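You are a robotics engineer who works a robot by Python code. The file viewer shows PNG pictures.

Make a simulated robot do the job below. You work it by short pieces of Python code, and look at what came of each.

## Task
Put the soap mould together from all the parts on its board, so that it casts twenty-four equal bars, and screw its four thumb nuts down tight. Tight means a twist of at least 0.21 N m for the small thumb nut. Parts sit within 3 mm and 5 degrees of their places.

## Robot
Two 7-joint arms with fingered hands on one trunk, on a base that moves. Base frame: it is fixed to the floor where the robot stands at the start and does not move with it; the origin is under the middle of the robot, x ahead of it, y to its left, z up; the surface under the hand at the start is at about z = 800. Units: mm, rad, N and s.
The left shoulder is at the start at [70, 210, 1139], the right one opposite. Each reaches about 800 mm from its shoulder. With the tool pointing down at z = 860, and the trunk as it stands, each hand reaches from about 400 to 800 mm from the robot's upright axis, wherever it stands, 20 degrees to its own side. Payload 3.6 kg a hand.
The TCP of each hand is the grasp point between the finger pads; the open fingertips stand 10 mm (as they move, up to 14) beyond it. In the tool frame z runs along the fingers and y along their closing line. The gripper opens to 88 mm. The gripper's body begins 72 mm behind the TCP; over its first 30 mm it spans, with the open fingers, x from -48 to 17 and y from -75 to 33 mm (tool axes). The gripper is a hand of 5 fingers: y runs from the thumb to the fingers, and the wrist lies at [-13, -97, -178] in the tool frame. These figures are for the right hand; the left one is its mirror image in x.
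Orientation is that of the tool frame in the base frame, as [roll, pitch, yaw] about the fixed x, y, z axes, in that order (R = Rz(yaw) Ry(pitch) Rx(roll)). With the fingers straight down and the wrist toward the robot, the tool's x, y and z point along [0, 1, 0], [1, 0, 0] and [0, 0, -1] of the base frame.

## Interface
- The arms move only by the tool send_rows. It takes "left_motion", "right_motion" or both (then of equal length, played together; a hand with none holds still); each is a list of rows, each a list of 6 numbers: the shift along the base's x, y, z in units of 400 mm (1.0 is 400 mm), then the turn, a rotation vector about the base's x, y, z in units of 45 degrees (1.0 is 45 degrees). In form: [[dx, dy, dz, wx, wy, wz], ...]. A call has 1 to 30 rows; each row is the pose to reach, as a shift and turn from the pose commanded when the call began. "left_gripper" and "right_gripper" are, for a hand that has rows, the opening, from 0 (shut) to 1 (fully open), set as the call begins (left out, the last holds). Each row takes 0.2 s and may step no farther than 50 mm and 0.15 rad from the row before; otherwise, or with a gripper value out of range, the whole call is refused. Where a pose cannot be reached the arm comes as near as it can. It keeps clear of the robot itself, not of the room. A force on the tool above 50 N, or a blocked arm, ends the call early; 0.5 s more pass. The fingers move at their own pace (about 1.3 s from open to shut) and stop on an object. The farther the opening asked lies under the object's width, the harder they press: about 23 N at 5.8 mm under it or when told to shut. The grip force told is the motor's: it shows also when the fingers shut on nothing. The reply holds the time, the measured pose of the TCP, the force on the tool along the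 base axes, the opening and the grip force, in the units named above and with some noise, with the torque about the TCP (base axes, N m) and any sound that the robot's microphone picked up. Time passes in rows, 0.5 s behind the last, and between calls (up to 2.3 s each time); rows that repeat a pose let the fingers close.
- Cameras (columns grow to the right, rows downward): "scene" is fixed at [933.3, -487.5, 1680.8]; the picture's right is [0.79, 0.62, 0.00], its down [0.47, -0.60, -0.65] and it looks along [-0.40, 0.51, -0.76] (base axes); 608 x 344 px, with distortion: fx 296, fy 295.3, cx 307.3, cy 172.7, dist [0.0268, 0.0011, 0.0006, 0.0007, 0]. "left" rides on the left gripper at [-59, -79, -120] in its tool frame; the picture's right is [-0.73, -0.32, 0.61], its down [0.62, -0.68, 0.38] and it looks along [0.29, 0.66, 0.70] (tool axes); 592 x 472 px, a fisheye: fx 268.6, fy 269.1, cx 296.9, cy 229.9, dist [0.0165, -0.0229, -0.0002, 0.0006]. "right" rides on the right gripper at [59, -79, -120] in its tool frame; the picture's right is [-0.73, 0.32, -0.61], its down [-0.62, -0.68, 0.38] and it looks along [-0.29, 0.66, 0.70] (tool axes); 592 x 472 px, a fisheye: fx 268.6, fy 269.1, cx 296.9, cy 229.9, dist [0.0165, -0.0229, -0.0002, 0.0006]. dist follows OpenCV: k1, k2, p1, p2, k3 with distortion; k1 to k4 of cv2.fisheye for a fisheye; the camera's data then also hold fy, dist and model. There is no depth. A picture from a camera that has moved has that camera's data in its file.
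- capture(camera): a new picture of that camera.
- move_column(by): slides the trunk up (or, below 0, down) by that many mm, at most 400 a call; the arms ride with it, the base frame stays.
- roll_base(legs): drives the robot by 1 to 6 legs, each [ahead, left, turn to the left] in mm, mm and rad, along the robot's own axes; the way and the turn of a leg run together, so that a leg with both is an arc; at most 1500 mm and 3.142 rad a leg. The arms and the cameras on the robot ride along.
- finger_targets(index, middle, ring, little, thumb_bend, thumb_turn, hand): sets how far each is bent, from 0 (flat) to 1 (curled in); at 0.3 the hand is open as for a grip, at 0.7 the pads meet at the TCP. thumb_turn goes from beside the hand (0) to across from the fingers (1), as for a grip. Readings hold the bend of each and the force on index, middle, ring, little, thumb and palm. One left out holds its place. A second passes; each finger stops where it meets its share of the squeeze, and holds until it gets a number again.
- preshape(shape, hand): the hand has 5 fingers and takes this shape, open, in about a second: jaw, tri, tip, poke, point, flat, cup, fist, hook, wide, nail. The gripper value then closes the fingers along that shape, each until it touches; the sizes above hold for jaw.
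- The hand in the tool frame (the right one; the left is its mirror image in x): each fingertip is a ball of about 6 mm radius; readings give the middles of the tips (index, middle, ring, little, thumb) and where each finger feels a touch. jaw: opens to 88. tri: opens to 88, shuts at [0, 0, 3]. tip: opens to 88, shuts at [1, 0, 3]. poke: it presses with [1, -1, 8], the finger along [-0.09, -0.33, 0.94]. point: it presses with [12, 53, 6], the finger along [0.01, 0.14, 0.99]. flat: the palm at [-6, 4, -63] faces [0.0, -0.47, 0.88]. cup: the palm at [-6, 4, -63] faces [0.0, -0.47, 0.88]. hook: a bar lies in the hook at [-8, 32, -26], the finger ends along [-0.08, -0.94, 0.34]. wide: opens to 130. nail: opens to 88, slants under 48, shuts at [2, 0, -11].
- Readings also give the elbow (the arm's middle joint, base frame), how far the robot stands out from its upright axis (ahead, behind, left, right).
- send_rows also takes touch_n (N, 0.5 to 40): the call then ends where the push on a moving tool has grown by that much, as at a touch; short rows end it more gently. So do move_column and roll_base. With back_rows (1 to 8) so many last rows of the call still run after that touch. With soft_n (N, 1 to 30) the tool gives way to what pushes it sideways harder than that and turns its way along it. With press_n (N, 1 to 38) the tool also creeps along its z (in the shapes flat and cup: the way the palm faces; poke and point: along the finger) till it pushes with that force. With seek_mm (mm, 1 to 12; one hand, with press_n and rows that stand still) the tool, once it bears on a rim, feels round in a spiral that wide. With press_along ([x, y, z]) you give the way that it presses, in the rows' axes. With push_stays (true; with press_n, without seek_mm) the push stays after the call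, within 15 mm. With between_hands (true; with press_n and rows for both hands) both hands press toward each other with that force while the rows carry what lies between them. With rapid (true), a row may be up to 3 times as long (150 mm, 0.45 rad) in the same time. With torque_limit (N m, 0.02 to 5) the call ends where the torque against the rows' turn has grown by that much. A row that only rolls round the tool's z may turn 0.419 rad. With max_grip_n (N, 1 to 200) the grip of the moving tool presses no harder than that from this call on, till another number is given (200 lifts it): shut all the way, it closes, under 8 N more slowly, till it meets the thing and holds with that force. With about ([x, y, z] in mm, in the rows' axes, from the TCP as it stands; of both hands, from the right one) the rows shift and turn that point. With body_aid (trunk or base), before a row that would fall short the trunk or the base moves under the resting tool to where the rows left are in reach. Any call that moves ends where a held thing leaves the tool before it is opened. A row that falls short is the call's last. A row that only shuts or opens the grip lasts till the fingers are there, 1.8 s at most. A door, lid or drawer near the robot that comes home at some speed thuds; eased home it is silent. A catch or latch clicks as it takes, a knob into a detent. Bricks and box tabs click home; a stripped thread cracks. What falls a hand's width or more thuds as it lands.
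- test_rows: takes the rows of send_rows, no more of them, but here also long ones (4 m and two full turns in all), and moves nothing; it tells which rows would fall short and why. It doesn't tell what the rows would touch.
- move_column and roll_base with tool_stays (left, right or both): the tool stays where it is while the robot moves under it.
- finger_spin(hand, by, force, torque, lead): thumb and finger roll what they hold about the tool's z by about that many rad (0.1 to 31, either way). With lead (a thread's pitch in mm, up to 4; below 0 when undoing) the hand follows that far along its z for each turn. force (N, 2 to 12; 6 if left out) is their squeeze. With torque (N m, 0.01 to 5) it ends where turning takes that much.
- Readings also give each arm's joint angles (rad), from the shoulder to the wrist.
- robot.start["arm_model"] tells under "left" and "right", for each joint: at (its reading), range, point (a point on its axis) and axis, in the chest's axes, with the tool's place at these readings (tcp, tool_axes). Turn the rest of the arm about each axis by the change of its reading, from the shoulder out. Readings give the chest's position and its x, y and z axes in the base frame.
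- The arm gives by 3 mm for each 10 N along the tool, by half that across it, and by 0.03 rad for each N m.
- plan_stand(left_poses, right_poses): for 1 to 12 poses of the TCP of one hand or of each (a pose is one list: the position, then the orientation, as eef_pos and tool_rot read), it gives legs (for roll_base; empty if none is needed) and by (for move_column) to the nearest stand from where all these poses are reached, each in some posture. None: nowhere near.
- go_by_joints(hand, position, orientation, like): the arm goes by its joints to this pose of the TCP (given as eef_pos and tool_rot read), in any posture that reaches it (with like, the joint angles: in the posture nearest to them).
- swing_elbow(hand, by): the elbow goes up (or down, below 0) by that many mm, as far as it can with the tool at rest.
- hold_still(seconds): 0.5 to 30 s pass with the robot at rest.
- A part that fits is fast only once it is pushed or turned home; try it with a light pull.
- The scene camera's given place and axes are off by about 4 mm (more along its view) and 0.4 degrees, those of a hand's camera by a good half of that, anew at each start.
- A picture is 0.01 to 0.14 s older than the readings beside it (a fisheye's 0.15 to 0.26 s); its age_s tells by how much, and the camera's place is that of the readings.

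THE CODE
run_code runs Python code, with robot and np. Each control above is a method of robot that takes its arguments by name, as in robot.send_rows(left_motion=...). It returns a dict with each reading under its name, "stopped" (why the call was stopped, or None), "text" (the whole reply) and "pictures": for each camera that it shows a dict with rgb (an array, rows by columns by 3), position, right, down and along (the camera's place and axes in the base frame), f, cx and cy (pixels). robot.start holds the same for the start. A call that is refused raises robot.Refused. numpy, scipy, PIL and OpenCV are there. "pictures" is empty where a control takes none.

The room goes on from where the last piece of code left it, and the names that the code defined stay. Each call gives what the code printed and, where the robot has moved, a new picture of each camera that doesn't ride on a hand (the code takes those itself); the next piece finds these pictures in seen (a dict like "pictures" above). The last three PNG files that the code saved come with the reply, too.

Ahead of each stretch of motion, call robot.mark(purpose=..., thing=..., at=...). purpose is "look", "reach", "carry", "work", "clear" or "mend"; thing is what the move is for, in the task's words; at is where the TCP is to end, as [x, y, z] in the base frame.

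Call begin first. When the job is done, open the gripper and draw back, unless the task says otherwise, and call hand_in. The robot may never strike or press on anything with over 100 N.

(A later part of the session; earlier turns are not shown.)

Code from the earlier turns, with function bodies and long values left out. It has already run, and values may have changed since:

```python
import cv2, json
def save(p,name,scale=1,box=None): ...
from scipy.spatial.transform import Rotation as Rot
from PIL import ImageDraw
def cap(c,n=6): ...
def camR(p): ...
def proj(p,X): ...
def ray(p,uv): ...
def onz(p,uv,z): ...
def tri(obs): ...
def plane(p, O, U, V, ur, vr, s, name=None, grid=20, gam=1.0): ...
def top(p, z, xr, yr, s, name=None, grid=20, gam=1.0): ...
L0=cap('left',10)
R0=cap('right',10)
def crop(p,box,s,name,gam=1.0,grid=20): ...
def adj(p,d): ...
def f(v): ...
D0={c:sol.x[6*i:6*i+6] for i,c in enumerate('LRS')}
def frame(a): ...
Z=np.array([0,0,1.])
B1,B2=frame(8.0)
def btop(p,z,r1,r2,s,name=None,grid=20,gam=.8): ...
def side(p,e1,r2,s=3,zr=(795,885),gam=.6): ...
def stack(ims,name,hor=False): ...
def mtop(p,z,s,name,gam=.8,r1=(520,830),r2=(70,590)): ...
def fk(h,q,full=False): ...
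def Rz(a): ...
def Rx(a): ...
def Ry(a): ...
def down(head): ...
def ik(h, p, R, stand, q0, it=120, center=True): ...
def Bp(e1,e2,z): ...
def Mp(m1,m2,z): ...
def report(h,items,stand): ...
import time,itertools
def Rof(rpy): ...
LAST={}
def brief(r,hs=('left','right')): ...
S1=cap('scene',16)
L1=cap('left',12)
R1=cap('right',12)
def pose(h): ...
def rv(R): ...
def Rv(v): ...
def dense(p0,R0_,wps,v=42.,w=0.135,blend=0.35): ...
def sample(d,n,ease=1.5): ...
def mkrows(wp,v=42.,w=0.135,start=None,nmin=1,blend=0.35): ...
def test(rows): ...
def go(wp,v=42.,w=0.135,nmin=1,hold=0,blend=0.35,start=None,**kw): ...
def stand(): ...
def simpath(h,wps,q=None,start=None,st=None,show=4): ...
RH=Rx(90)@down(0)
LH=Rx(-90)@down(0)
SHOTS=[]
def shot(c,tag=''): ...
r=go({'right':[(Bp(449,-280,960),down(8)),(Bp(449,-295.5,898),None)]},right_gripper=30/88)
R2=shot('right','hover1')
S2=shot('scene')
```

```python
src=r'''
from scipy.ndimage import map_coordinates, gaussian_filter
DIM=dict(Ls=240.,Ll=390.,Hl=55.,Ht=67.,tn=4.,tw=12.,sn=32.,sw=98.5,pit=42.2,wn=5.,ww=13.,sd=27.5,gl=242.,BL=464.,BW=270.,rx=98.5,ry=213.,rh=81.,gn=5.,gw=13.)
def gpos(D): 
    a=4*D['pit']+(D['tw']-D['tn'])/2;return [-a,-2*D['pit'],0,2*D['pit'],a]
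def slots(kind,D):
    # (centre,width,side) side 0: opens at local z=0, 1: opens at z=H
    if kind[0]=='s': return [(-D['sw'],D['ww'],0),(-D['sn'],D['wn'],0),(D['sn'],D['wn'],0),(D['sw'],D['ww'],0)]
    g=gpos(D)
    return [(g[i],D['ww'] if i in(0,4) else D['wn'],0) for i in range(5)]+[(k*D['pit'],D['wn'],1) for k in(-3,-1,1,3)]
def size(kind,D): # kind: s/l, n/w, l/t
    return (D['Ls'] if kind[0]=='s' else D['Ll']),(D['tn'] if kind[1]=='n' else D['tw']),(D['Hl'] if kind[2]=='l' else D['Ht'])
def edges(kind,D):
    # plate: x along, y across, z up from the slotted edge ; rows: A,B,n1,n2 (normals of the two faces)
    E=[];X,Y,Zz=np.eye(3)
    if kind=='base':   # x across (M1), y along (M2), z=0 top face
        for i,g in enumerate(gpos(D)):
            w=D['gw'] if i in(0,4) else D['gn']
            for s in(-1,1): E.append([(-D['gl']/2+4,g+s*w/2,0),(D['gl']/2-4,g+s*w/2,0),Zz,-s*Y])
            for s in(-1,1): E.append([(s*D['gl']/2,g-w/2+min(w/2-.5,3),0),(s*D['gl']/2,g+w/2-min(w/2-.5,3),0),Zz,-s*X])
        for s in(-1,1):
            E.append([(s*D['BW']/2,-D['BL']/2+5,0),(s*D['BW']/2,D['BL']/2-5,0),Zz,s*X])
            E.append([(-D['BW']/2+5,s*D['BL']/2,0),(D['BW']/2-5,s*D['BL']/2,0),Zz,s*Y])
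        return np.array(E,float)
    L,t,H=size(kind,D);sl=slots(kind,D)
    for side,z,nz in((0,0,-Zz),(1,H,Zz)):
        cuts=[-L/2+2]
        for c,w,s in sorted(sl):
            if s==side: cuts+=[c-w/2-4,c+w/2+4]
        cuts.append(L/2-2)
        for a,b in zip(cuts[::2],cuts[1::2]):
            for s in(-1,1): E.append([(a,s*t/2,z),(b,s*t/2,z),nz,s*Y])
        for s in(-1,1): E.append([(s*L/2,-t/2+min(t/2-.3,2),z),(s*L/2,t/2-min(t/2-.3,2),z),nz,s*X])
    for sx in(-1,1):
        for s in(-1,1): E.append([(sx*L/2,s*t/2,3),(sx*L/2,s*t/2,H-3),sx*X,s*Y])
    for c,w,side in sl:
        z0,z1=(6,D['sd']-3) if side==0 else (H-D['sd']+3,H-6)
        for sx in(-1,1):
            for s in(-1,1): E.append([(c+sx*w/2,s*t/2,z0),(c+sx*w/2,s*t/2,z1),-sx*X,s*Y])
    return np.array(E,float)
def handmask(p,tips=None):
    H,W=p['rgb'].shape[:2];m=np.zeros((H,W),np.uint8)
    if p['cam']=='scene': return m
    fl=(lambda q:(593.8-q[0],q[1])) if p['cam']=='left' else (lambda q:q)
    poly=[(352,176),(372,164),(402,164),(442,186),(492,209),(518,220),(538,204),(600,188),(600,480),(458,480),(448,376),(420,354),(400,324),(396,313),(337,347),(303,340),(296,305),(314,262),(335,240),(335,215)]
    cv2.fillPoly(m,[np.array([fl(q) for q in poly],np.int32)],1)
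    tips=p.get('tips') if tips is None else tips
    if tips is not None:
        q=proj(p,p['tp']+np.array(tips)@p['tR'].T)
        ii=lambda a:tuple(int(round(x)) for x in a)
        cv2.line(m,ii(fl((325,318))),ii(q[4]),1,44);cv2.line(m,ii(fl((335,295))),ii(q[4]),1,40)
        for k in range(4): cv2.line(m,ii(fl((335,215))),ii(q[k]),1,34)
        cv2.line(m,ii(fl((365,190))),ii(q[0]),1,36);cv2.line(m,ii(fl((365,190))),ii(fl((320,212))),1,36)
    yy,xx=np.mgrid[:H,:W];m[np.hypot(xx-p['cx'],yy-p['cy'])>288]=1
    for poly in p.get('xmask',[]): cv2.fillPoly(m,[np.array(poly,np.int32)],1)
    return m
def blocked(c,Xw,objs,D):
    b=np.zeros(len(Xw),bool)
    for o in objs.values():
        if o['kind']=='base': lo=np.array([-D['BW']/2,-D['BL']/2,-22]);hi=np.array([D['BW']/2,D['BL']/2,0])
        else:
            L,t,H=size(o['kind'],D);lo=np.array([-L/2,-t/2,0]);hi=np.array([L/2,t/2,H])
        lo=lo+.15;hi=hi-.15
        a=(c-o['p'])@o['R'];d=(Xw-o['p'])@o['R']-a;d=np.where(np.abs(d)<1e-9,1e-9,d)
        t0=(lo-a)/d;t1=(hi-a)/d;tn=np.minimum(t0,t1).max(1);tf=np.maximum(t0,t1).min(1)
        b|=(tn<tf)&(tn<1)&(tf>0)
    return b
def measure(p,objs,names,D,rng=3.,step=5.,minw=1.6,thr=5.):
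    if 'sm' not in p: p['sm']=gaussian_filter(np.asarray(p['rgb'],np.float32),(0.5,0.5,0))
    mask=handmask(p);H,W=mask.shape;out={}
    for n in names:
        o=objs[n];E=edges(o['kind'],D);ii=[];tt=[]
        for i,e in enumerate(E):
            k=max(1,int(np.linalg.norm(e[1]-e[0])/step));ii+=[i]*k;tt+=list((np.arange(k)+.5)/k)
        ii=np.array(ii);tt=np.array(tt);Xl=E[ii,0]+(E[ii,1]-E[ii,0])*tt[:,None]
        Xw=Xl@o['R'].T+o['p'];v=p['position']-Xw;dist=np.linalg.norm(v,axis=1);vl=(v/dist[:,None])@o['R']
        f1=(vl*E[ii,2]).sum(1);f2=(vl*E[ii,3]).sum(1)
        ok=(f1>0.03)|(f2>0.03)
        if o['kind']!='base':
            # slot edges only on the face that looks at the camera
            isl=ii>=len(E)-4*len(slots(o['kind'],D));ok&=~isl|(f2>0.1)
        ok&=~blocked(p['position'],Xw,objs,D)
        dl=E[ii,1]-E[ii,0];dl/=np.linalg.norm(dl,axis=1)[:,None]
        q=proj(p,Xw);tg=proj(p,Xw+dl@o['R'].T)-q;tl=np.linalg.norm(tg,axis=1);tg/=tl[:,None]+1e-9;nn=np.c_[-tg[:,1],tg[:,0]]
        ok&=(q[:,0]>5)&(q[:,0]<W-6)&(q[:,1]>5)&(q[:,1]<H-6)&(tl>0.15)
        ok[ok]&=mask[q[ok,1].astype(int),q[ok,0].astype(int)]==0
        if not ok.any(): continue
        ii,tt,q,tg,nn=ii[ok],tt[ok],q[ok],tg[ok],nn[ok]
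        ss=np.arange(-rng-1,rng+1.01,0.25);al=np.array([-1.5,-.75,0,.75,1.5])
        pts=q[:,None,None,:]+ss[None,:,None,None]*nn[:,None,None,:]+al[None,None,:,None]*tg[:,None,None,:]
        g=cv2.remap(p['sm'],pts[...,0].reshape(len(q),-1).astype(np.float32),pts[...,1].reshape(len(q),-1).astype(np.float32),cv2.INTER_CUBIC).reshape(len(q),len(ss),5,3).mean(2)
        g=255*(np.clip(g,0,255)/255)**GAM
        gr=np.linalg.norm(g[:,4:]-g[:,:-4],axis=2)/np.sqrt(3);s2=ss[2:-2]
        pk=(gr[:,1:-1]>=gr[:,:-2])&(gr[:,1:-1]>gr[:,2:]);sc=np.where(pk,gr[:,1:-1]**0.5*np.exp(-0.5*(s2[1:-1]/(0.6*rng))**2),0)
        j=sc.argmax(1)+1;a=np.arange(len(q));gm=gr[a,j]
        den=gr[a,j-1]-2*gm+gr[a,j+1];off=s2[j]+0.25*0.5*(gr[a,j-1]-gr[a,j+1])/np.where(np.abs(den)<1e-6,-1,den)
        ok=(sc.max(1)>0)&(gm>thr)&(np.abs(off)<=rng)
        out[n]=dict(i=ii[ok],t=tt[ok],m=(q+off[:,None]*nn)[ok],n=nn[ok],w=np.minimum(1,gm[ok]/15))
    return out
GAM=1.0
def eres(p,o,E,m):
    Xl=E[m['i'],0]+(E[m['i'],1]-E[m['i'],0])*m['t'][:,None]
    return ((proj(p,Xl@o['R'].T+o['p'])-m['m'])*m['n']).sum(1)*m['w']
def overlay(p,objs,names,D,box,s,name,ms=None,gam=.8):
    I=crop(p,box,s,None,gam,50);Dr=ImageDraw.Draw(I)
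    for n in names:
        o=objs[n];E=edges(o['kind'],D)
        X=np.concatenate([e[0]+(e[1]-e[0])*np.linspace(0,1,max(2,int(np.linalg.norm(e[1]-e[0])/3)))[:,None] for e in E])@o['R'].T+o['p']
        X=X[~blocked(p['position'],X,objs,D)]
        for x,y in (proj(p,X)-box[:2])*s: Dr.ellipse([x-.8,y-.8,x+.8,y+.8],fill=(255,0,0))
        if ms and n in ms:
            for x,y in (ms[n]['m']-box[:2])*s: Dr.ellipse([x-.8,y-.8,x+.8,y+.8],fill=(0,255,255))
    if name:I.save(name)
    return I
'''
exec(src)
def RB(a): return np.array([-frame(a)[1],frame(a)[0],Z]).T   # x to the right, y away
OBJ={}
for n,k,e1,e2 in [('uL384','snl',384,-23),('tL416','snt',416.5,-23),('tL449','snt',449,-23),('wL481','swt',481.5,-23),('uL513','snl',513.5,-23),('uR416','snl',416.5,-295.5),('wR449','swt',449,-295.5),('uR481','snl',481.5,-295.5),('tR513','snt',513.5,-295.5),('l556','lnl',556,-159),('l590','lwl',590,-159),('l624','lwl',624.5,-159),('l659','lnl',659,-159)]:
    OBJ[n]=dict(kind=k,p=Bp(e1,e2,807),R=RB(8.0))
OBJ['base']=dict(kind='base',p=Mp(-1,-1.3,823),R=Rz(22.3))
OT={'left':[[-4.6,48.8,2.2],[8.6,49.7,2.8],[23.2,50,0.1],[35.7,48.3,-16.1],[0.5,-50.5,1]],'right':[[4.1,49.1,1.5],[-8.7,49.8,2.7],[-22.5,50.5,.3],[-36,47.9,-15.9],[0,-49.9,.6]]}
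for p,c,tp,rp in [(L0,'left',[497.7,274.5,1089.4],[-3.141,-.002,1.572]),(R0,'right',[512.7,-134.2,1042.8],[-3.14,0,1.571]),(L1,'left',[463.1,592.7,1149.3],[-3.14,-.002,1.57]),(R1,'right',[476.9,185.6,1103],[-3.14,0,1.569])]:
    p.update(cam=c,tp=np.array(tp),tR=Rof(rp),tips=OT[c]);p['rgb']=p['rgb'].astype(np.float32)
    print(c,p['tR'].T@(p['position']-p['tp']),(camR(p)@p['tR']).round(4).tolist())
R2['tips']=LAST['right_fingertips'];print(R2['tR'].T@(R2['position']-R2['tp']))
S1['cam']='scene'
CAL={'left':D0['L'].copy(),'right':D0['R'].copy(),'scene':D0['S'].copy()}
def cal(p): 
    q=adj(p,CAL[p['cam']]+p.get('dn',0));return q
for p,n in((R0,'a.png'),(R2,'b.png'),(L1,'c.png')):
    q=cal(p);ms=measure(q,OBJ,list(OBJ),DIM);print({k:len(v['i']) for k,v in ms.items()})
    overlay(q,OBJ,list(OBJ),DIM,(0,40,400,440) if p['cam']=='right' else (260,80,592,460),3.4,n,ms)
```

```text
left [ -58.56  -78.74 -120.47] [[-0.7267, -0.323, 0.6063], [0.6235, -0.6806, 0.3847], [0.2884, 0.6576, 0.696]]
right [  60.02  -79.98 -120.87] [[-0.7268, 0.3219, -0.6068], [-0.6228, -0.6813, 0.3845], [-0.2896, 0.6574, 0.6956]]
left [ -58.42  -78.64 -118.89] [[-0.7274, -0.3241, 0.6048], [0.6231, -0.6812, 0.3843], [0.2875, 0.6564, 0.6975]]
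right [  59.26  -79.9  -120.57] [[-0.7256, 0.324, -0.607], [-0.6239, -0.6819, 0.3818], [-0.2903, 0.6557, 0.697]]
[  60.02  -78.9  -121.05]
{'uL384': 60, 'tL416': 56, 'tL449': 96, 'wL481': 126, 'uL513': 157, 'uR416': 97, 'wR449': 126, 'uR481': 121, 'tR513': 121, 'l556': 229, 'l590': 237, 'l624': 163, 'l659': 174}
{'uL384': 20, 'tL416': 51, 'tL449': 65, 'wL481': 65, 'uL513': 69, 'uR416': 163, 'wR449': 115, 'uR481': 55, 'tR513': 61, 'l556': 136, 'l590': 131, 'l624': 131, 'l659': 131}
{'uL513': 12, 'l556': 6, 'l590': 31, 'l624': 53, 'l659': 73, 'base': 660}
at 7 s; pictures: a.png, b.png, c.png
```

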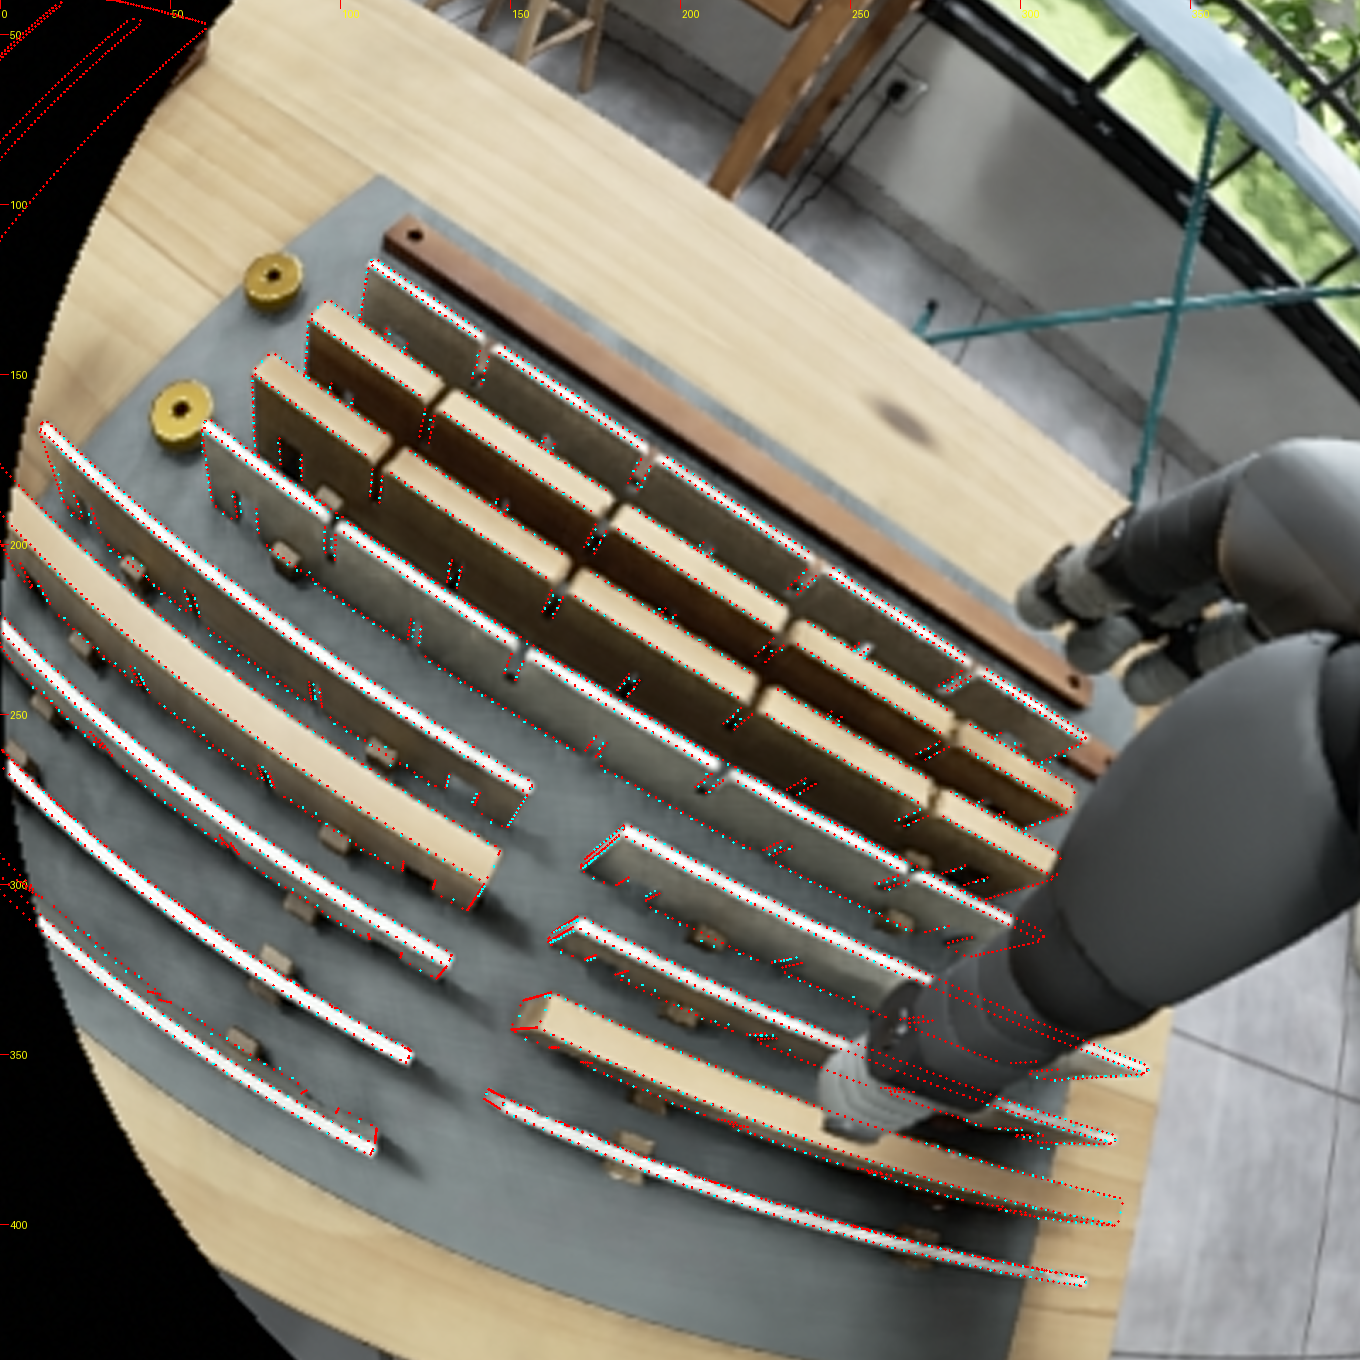

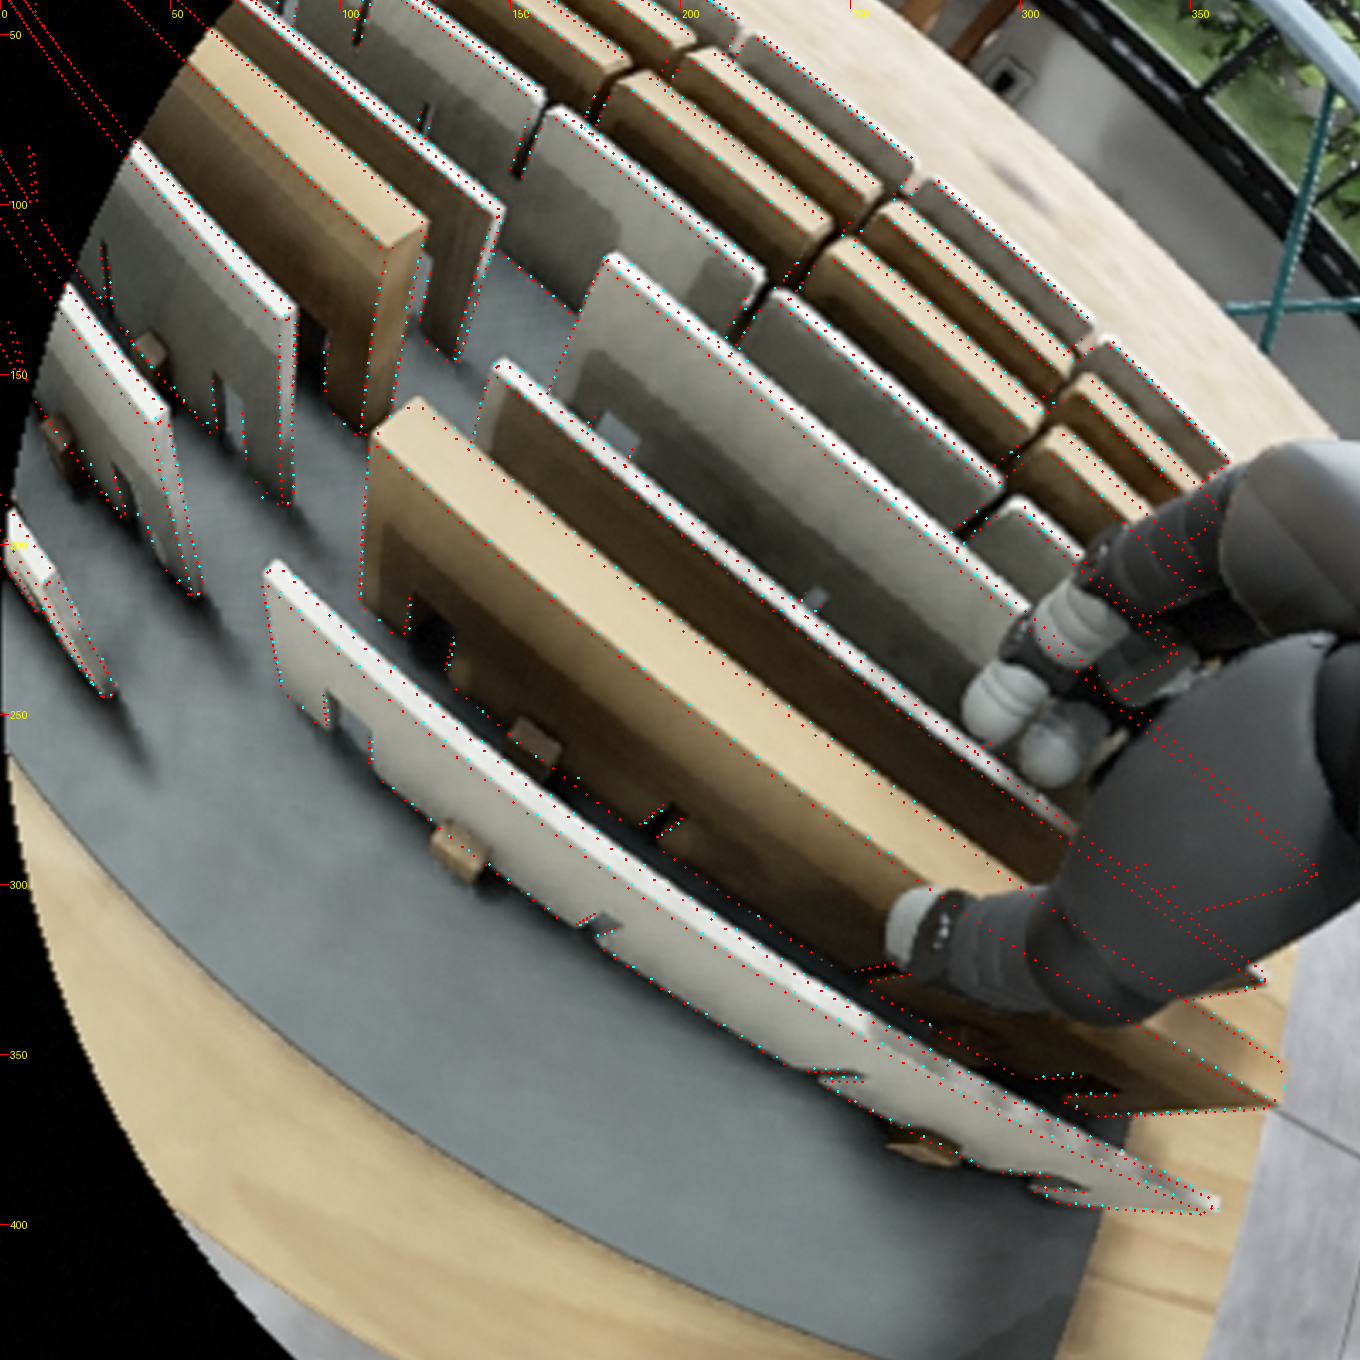

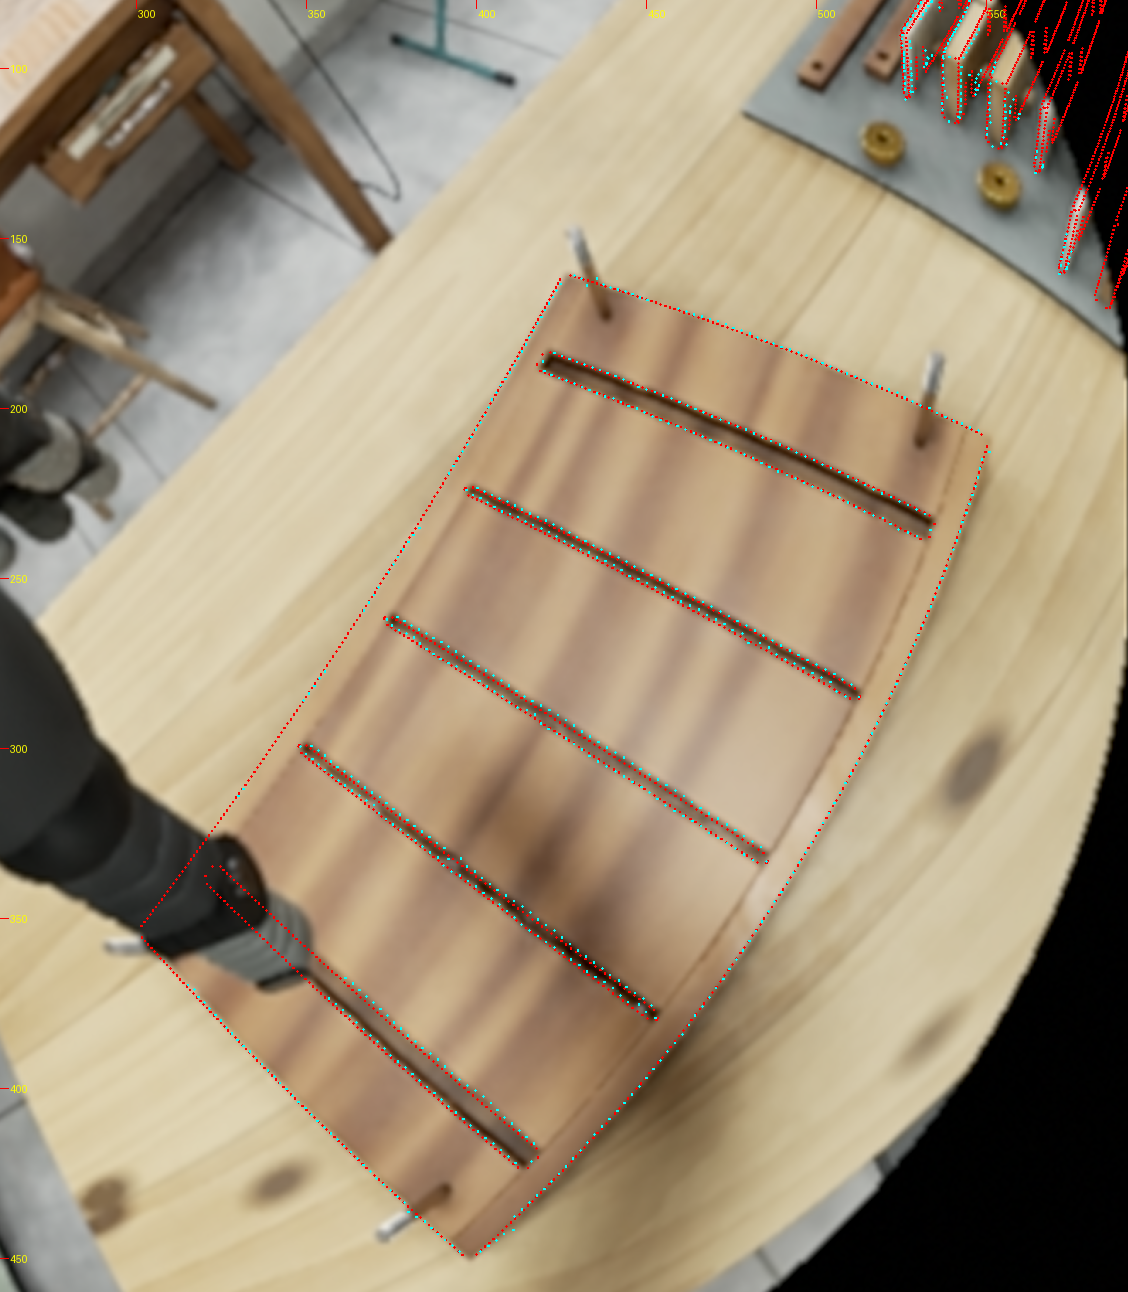

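```python
src2=r'''
DSIG=dict(Ls=5,Ll=5,Hl=3,Ht=3,tn=1,tw=1,sn=2,sw=2,pit=1,wn=1,ww=1,gl=3,BL=5,BW=5,gn=1,gw=1)
def oadj(o,d):
    q=dict(o);q['p']=o['p']+o['R']@d[:3];q['R']=o['R']@Rv(d[3:]);return q
def gn(f,x0,sc,it=4,c=0.5):
    # robust Gauss-Newton; f gives (pixel residuals, prior residuals)
    x=x0.copy()
    for k in range(it):
        r,pr=f(x);J=np.zeros((len(r)+len(pr),len(x)))
        for i in range(len(x)):
            y=x.copy();y[i]+=sc[i]*1e-3;a,b=f(y);J[:,i]=np.r_[a-r,b-pr]/1e-3
        rr=np.r_[r,pr];dx=np.zeros(len(x))
        for j in range(8):
            e=(rr+J@dx)[:len(r)];w=np.r_[1/(1+(e/c)**2)/PXS**2,np.ones(len(pr))]
            Hh=J.T@(J*w[:,None]);dx=-np.linalg.solve(Hh+1e-9*np.eye(len(x)),J.T@(w*rr))
        x+=dx*sc
    r,pr=f(x)
    return x,r,np.sqrt(np.diag(np.linalg.inv(Hh+1e-9*np.eye(len(x)))))*sc
PXS=0.8
def bundle(views,rng=2.5,noise=(0.3,0.0006),dims=DSIG,osig=None):
    # views: list of (picture, objects dict, names); objects are shared by identity
    ms=[measure(cal(p),ob,ns,DIM,rng) for p,ob,ns in views]
    ol=[]
    for (p,ob,ns),m in zip(views,ms):
        for n in m:
            if not any(ob[n] is o for o in ol): ol.append(ob[n])
    oi={id(o):i for i,o in enumerate(ol)};dk=list(dims);nv=len(views);no=len(ol)
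    cs=np.array([1.5,1.5,2.5,.003,.003,.003]);ns_=np.array([noise[0]]*3+[noise[1]]*3)
    os_=np.concatenate([o.get('sig',np.array([10,10,10,.03,.03,.03])) for o in ol])
    sc=np.r_[cs,cs,np.tile(ns_,nv),os_,[dims[k] for k in dk],[1]]
    x0=np.r_[CAL['left'],CAL['right'],np.concatenate([p.get('dn',np.zeros(6)) for p,_,_ in views]),np.zeros(6*no),np.zeros(len(dk)),0]
    a=12+6*nv;b=a+6*no;cache={}
    rack=[i for i,o in enumerate(ol) if o.get('rack')]
    def f(x):
        D=dict(DIM)
        for k,v in zip(dk,x[b:]): D[k]=DIM[k]+v
        Es={};oo=[oadj(o,x[a+6*i:a+6*i+6]) for i,o in enumerate(ol)];r=[]
        for vi,((p,ob,_),m) in enumerate(zip(views,ms)):
            d=(x[:6] if p['cam']=='left' else x[6:12])+x[12+6*vi:18+6*vi];q=None
            for n in m:
                i=oi[id(ob[n])];key=(vi,n,d.tobytes(),x[a+6*i:a+6*i+6].tobytes(),x[b:-1].tobytes())
                if key not in cache:
                    if q is None:q=adj(p,d)
                    o=oo[i]
                    if o['kind'] not in Es: Es[o['kind']]=edges(o['kind'],D)
                    cache[key]=eres(q,o,Es[o['kind']],m[n])
                r.append(cache[key])
        pr=[x/sc*np.r_[np.ones(len(x)-1),0.01]]
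        for i in rack: pr.append([(oo[i]['p'][2]-807-x[-1])/0.1,oo[i]['R'][2,0]/0.0004,oo[i]['R'][2,1]/0.004])
        for o in oo:
            if o['kind']=='base': pr.append([o['R'][2,0]/0.0002,o['R'][2,1]/0.0002])
        return np.concatenate(r),np.concatenate(pr)
    x,r,sd=gn(f,x0,sc,2)
    CAL['left']=x[:6];CAL['right']=x[6:12]
    for vi,(p,_,_) in enumerate(views): p['dn']=x[12+6*vi:18+6*vi]
    for i,o in enumerate(ol): o.update(oadj(o,x[a+6*i:a+6*i+6]))
    for k,v in zip(dk,x[b:]): DIM[k]+=v
    print('n',len(r),'mad',np.median(np.abs(r)).round(3),'CAL',CAL['left']*U6,CAL['right']*U6,'sd',sd[:6]*U6,sd[6:12]*U6)
U6=np.array([1,1,1,57.3,57.3,57.3])
def inB(o): return np.array([o['p']@B1,o['p']@B2,o['p'][2]])
'''
exec(src2)
for n in OBJ:
    if n!='base':OBJ[n]['rack']=True
OBJ0=OBJ
VIEWS=[(p,OBJ0,list(OBJ0)) for p in (L0,R0,L1,R1,R2)]
t=time.time()
for rng in (3,2,1.5): bundle(VIEWS,rng)
print(time.time()-t)
print({k:round(v,2) for k,v in DIM.items()})
for p,_,_ in VIEWS:print(p['dn']*U6)
for n,o in OBJ.items():print(n,inB(o) if n!='base' else o['p'],np.degrees(rv(o['R']@(RB(8) if n!='base' else np.eye(3)).T)))
```

```text
n 7758 mad 0.158 CAL [-0.94  0.81 -1.73 -0.02  0.06 -0.13] [ 0.1   0.15  3.87 -0.22  0.08  0.12] sd [1.05 1.04 1.39 0.07 0.06 0.05] [1.03 1.02 1.36 0.05 0.06 0.05]
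n 7541 mad 0.15 CAL [-1.03  0.68 -1.82 -0.04  0.06 -0.13] [ 0.11  0.05  3.85 -0.23  0.06  0.13] sd [1.05 1.04 1.39 0.07 0.06 0.05] [1.03 1.02 1.36 0.05 0.05 0.05]
n 7419 mad 0.148 CAL [-1.03  0.76 -1.86 -0.04  0.05 -0.13] [ 0.19  0.    3.83 -0.24  0.04  0.13] sd [1.05 1.04 1.39 0.07 0.06 0.05] [1.03 1.02 1.36 0.05 0.05 0.05]
2.70265793800354
{'Ls': np.float64(237.74), 'Ll': np.float64(388.0), 'Hl': np.float64(55.64), 'Ht': np.float64(67.69), 'tn': np.float64(4.41), 'tw': np.float64(12.35), 'sn': np.float64(31.02), 'sw': np.float64(97.17), 'pit': np.float64(41.96), 'wn': np.float64(4.73), 'ww': np.float64(13.04), 'sd': 27.5, 'gl': np.float64(239.51), 'BL': np.float64(462.79), 'BW': np.float64(269.5), 'rx': 98.5, 'ry': 213.0, 'rh': 81.0, 'gn': np.float64(5.4), 'gw': np.float64(13.4)}
[ 0.12 -0.11  0.29  0.01 -0.    0.01]
[ 0.11 -0.18 -0.18  0.01  0.   -0.02]
[-0.16  0.14 -0.32 -0.01  0.   -0.02]
[ 0.08  0.11  0.29 -0.02  0.03 -0.  ]
[-0.18  0.07 -0.05  0.   -0.03  0.03]
uL384 [384.55 -23.89 808.19] [-0.03  0.22  0.12]
tL416 [417.11 -23.69 808.19] [ 0.01 -0.1   0.09]
tL449 [449.26 -23.49 808.18] [ 0.03 -0.18  0.14]
wL481 [481.34 -23.54 808.18] [ 0.01 -0.08  0.1 ]
uL513 [513.29 -23.29 808.18] [ 0.01 -0.06  0.12]
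uR416 [ 417.47 -293.89  808.18] [ 0.   -0.02  0.08]
wR449 [ 449.69 -293.95  808.18] [ 0.01 -0.04  0.16]
uR481 [ 481.8  -293.68  808.19] [ 0.01 -0.04  0.13]
tR513 [ 514.01 -293.45  808.2 ] [ 0.02 -0.13  0.18]
l556 [ 555.7  -158.28  808.19] [ 0.01 -0.09  0.12]
l590 [ 589.76 -158.08  808.16] [ 0.01 -0.12  0.12]
l624 [ 623.81 -158.1   808.17] [ 0.01 -0.12  0.13]
l659 [ 657.75 -158.38  808.21] [ 0.   -0.03  0.11]
base [502.   560.89 824.38] [ 0.    0.   22.25]
at 7 s; pictures: none, as the robot has not moved
```

```python
DIM.update(Ls=238.2,Ll=388.2,pit=42.,sn=31.,sw=97.,Hl=55.4,Ht=67.4,tn=4.3,tw=12.3)
def shot(c,tag=''):
    p=robot.capture(camera=c)['pictures'][c];p=dict(p);p['rgb']=np.asarray(p['rgb'],np.float32)
    p['cam']=c;p['tag']=tag
    if c!='scene':
        p['tp'],p['tR']=campose(p);p['tips']=LAST[c+'_fingertips']
    SHOTS.append(p);return p
CM={'right':(np.array([59.45,-79.35,-120.4]),np.array([[-0.7262,0.3230,-0.6069],[-0.6233,-0.6816,0.3832],[-0.2899,0.6566,0.6963]])),
    'left':(np.array([-58.8,-78.9,-119.9]),np.array([[-0.7268,-0.3233,0.6060],[0.6233,-0.6812,0.3840],[0.2885,0.6568,0.6966]]))}
NOM={'left':[],'right':[]}
def campose(p):
    c=p['cam'];tp,tR=pose(c);NOM[c].append((tR.T@(p['position']-tp),camR(p)@tR))
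    return tp,tR
def grip(h,w,n=1,**kw):
    r=robot.send_rows(**{h+'_motion':[[0]*6]*n,h+'_gripper':w/88},**kw);brief(r,[h]);print('  tips',r[h+'_fingertips']);return r
r=go({'right':[(Bp(450.4,-293.9,864.5),down(8.1))]},v=14,right_gripper=22/88,touch_n=4)
r=grip('right',0)
R3=shot('right','grip1')
crop(R3,(0,60,420,440),3,'a.png',0.8,50)
```

```text
t 9.7 stopped: None
  right [ 486.3 -226.5  866.1] [3.138 0.003 1.71 ] F [-0.5, -0.2, 0.9] T [-0.01, 0.02, 0.01] w 22.1 grip 0.0 [0.0, 0.1, 0.1, 0.0, 0.0, 0.0]
  | right joints allow a turn about the tool's z of: [0.0, -0.698]
t 11.0 stopped: None
  right [ 485.7 -227.5  866.8] [3.14  0.003 1.712] F [-0.3, 0.3, -0.5] T [-0.02, 0.01, 0.04] w 5.3 grip 22.4 [2.7, 1.0, 0.1, 1.7, 5.4, 0.1]
  | right joints allow a turn about the tool's z of: [0.0, -0.698]
  tips [[4.8, 6.3, 3.5], [-9.2, 6.4, 3.2], [-23.5, 9.2, 0.4], [-36.2, 5.3, -10.0], [0.2, -13.8, 3.2]]
at 11 s; pictures: scene, a.png
```

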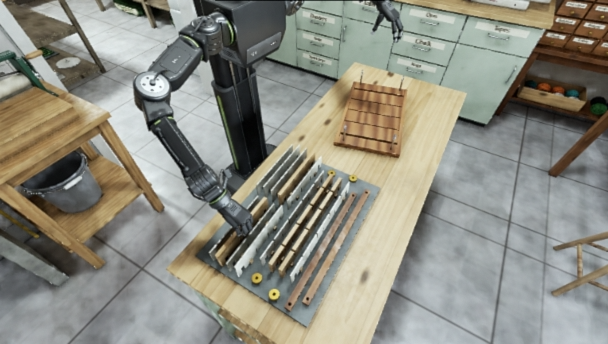

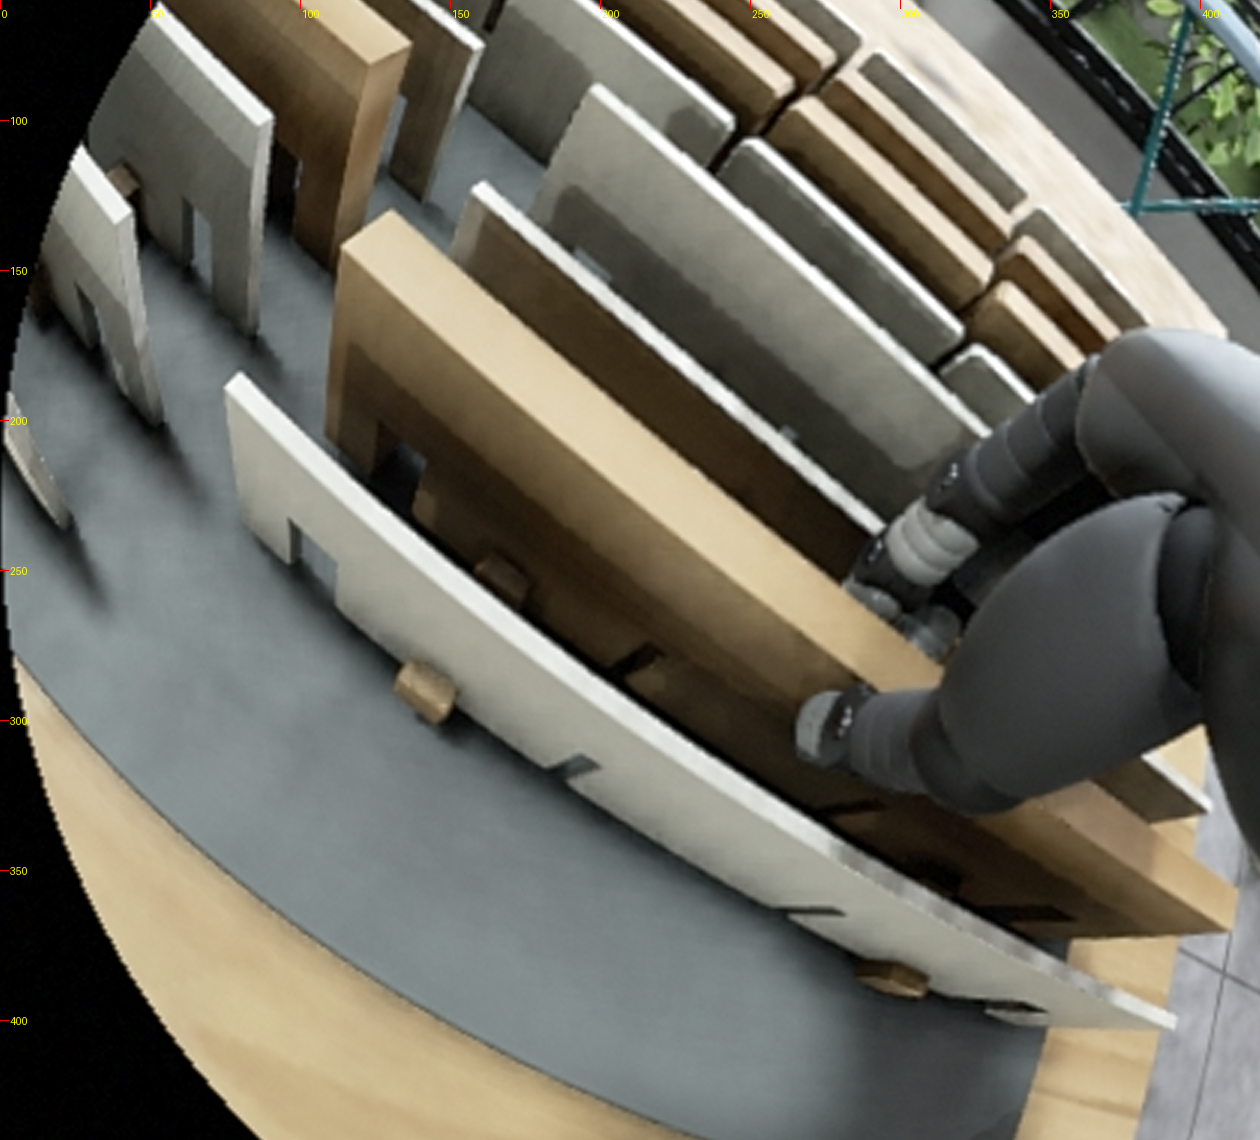

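```python
src3=r'''
def fitobj(views,o,rngs=(6,3,2,1.5),sig=(5,5,5,.05,.05,.05),others={},D=None):
    # views: calibrated pictures ; fits the pose of one object
    D=D or DIM;o=dict(o);sc=np.array(sig,float);E=edges(o['kind'],D);o0=dict(o);x=np.zeros(6)
    for rng in rngs:
        ob=dict(others);ob['o']=oadj(o0,x)
        ms=[measure(p,ob,['o'],D,rng,step=3.).get('o') for p in views]
        def f(x):
            q=oadj(o0,x);return np.concatenate([eres(p,q,E,m) for p,m in zip(views,ms) if m is not None]),x/sc
        x,r,sd=gn(f,x,sc,2,c=max(0.4,rng/3))
    o=oadj(o0,x);o['sd']=sd*U6;o['mad']=float(np.median(np.abs(r)));o['n']=len(r);o['inl']=float(np.mean(np.abs(r)<0.6))
    return o
def fitcam(p,objs,names,rngs=(3,2,1.5),noise=(0.4,0.001),occ={}):
    sc=np.array([noise[0]]*3+[noise[1]]*3);x=np.zeros(6);ob=dict(objs);ob.update(occ)
    Es={n:edges(objs[n]['kind'],DIM) for n in names}
    for rng in rngs:
        ms=measure(adj(p,CAL[p['cam']]+x),ob,names,DIM,rng,step=4.)
        def f(x):
            q=adj(p,CAL[p['cam']]+x);return np.concatenate([eres(q,objs[n],Es[n],m) for n,m in ms.items()]),x/sc
        x,r,sd=gn(f,x,sc,2,c=max(0.4,rng/3))
    p['dn']=x;print('cam',x*U6,'sd',sd*U6,'n',len(r),'mad %.2f'%np.median(np.abs(r)))
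def intool(o,tp,tR): return tR.T@(o['p']-tp),tR.T@o['R']
def showfit(o): print('  fit n',o['n'],'mad %.2f inl %.2f'%(o['mad'],o['inl']),'sd',o['sd'])
'''
exec(src3)
rest=[n for n in OBJ if n not in('wR449','base')]
fitcam(R3,OBJ,rest)
o=fitobj([cal(R3)],OBJ['wR449'],others={n:OBJ[n] for n in rest});showfit(o)
print(inB(o),np.degrees(rv(o['R']@RB(8).T)));print(intool(o,R3['tp'],R3['tR']))
print(NOM)
q=cal(R3);I=overlay(q,{'o':o},['o'],DIM,(80,100,420,400),4,None);Dr=ImageDraw.Draw(I)
for x,y in (proj(q,R3['tp']+np.array(R3['tips'])@R3['tR'].T)-(80,100))*4: Dr.ellipse([x-4,y-4,x+4,y+4],fill=(0,255,0))
I.save('a.png')
```

```text
cam [ 1.24 -0.2   0.36 -0.03  0.13  0.07] sd [0.13 0.11 0.08 0.03 0.03 0.02] n 1108 mad 0.16
  fit n 223 mad 0.28 inl 0.78 sd [0.16 0.14 0.34 0.14 0.19 0.11]
[ 447.61 -293.46  805.55] [-0.02  1.87  0.23]
(array([-0.39, -1.8 , 61.25]), array([[-1.  ,  0.  , -0.01],
       [ 0.  ,  1.  ,  0.03],
       [ 0.01,  0.03, -1.  ]]))
{'left': [], 'right': [(array([  61.31,  -78.31, -119.11]), array([[-0.73,  0.32, -0.61],
       [-0.62, -0.68,  0.38],
       [-0.29,  0.66,  0.7 ]]))]}
at 11 s; pictures: a.png
```

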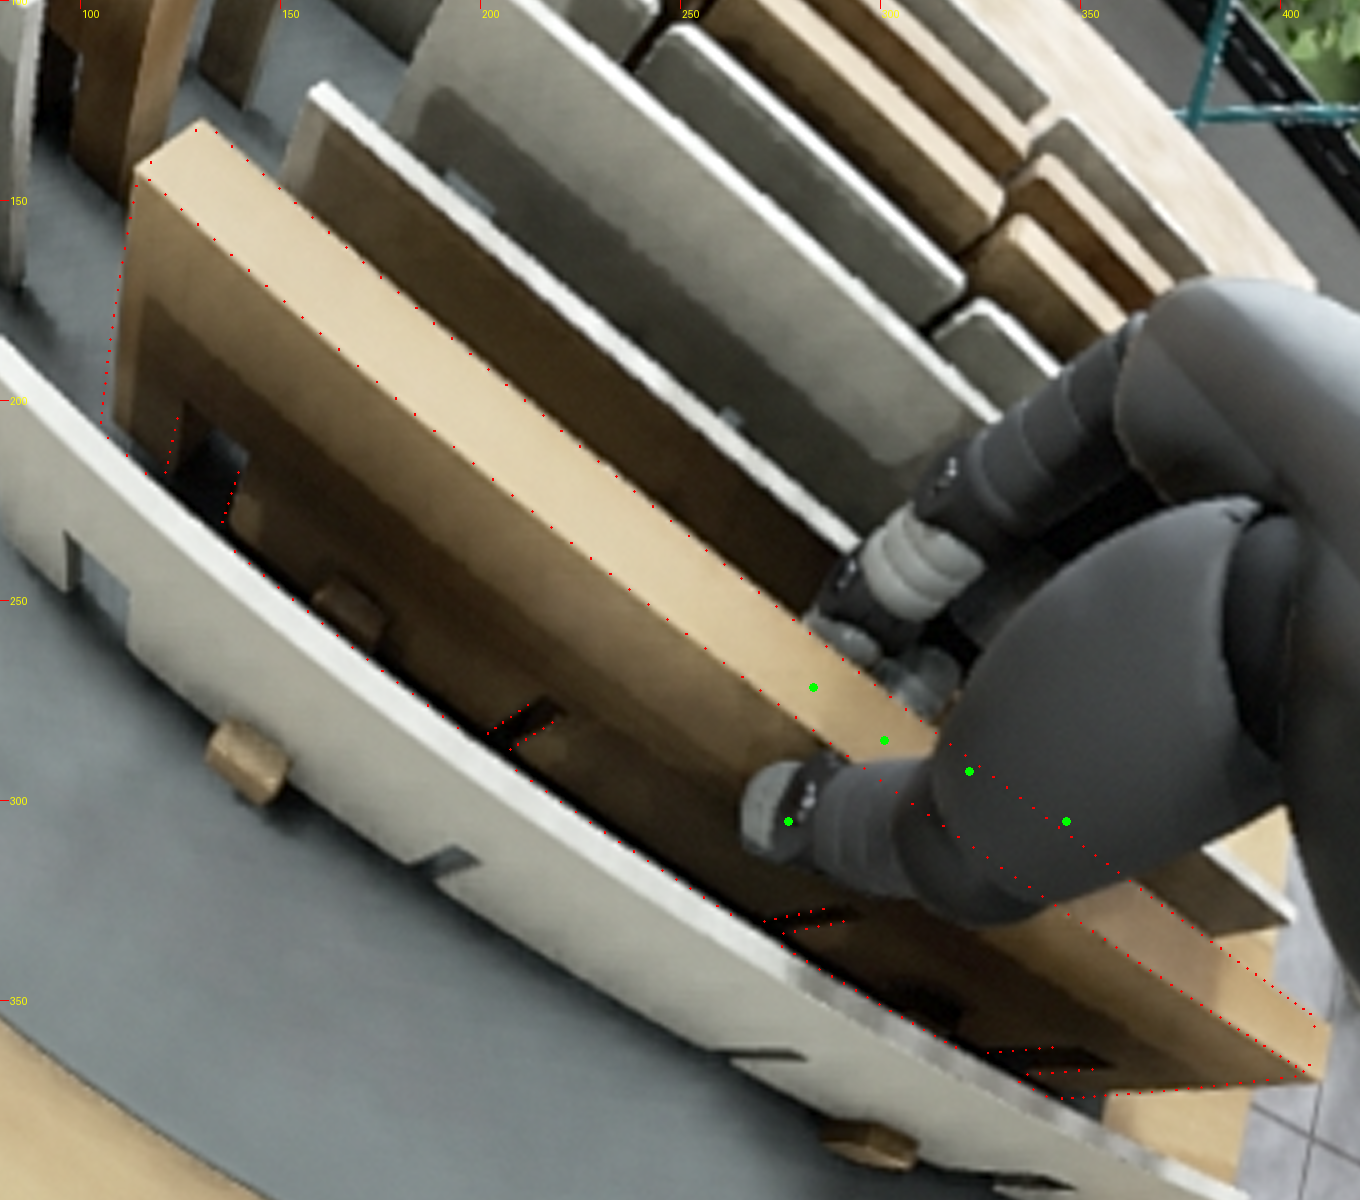

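```python
o=fitobj([cal(R3)],OBJ['wR449'],rngs=(3,2.5,2,1.5),sig=(1,2,0.5,.02,.005,.01),others={n:OBJ[n] for n in rest});showfit(o)
print(inB(o),np.degrees(rv(o['R']@RB(8).T)));print(intool(o,R3['tp'],R3['tR']))
q=cal(R3);I=overlay(q,{'o':o},['o'],DIM,(80,100,420,400),4,None);Dr=ImageDraw.Draw(I)
I.save('a.png')
crop(R3,(230,220,360,340),9,'b.png',0.6)
VIEWS.append((R3,OBJ0,rest))
DS2=dict(Hl=1,Ht=1,tn=.5,tw=.5,wn=1,ww=1,gl=3,BL=5,BW=5,gn=1,gw=1)
for rng in (2,1.5): bundle(VIEWS,rng,dims=DS2,noise=(0.5,0.001))
for p,_,_ in VIEWS:print(p['dn']*U6)
print({k:round(float(v),2) for k,v in DIM.items()})
```

```text
fit n 229 mad 0.11 inl 0.96 sd [0.12 0.13 0.22 0.15 0.14 0.08]
[ 449.63 -293.9   807.91] [ 0.   -1.12  0.03]
(array([-0.84,  0.23, 58.9 ]), array([[-1.  , -0.  , -0.  ],
       [-0.  ,  1.  , -0.02],
       [ 0.  , -0.02, -1.  ]]))
n 8443 mad 0.152 CAL [-0.91  1.12 -2.45 -0.03  0.05 -0.1 ] [ 0.54  0.53  3.31 -0.27  0.05  0.15] sd [1.07 1.05 1.42 0.08 0.07 0.07] [1.05 1.02 1.39 0.05 0.06 0.06]
n 8295 mad 0.15 CAL [-0.82  1.27 -2.55 -0.02  0.04 -0.1 ] [ 0.58  0.58  3.23 -0.28  0.03  0.15] sd [1.07 1.05 1.42 0.08 0.07 0.07] [1.05 1.02 1.39 0.05 0.06 0.06]
[ 0.28 -0.14  0.39  0.    0.    0.03]
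[-0.19 -0.2  -0.16 -0.01 -0.01 -0.04]
[-0.37  0.29 -0.49 -0.    0.   -0.04]
[-0.27 -0.03  0.36 -0.02  0.02  0.  ]
[-0.57  0.36 -0.1   0.03 -0.07  0.02]
[ 1.09 -0.06  0.03 -0.03  0.07  0.04]
{'Ls': 238.2, 'Ll': 388.2, 'Hl': 55.75, 'Ht': 67.89, 'tn': 4.35, 'tw': 12.35, 'sn': 31.0, 'sw': 97.0, 'pit': 42.0, 'wn': 4.66, 'ww': 13.03, 'sd': 27.5, 'gl': 239.76, 'BL': 463.27, 'BW': 269.77, 'rx': 98.5, 'ry': 213.0, 'rh': 81.0, 'gn': 5.41, 'gw': 13.41}
at 11 s; pictures: a.png, b.png
```

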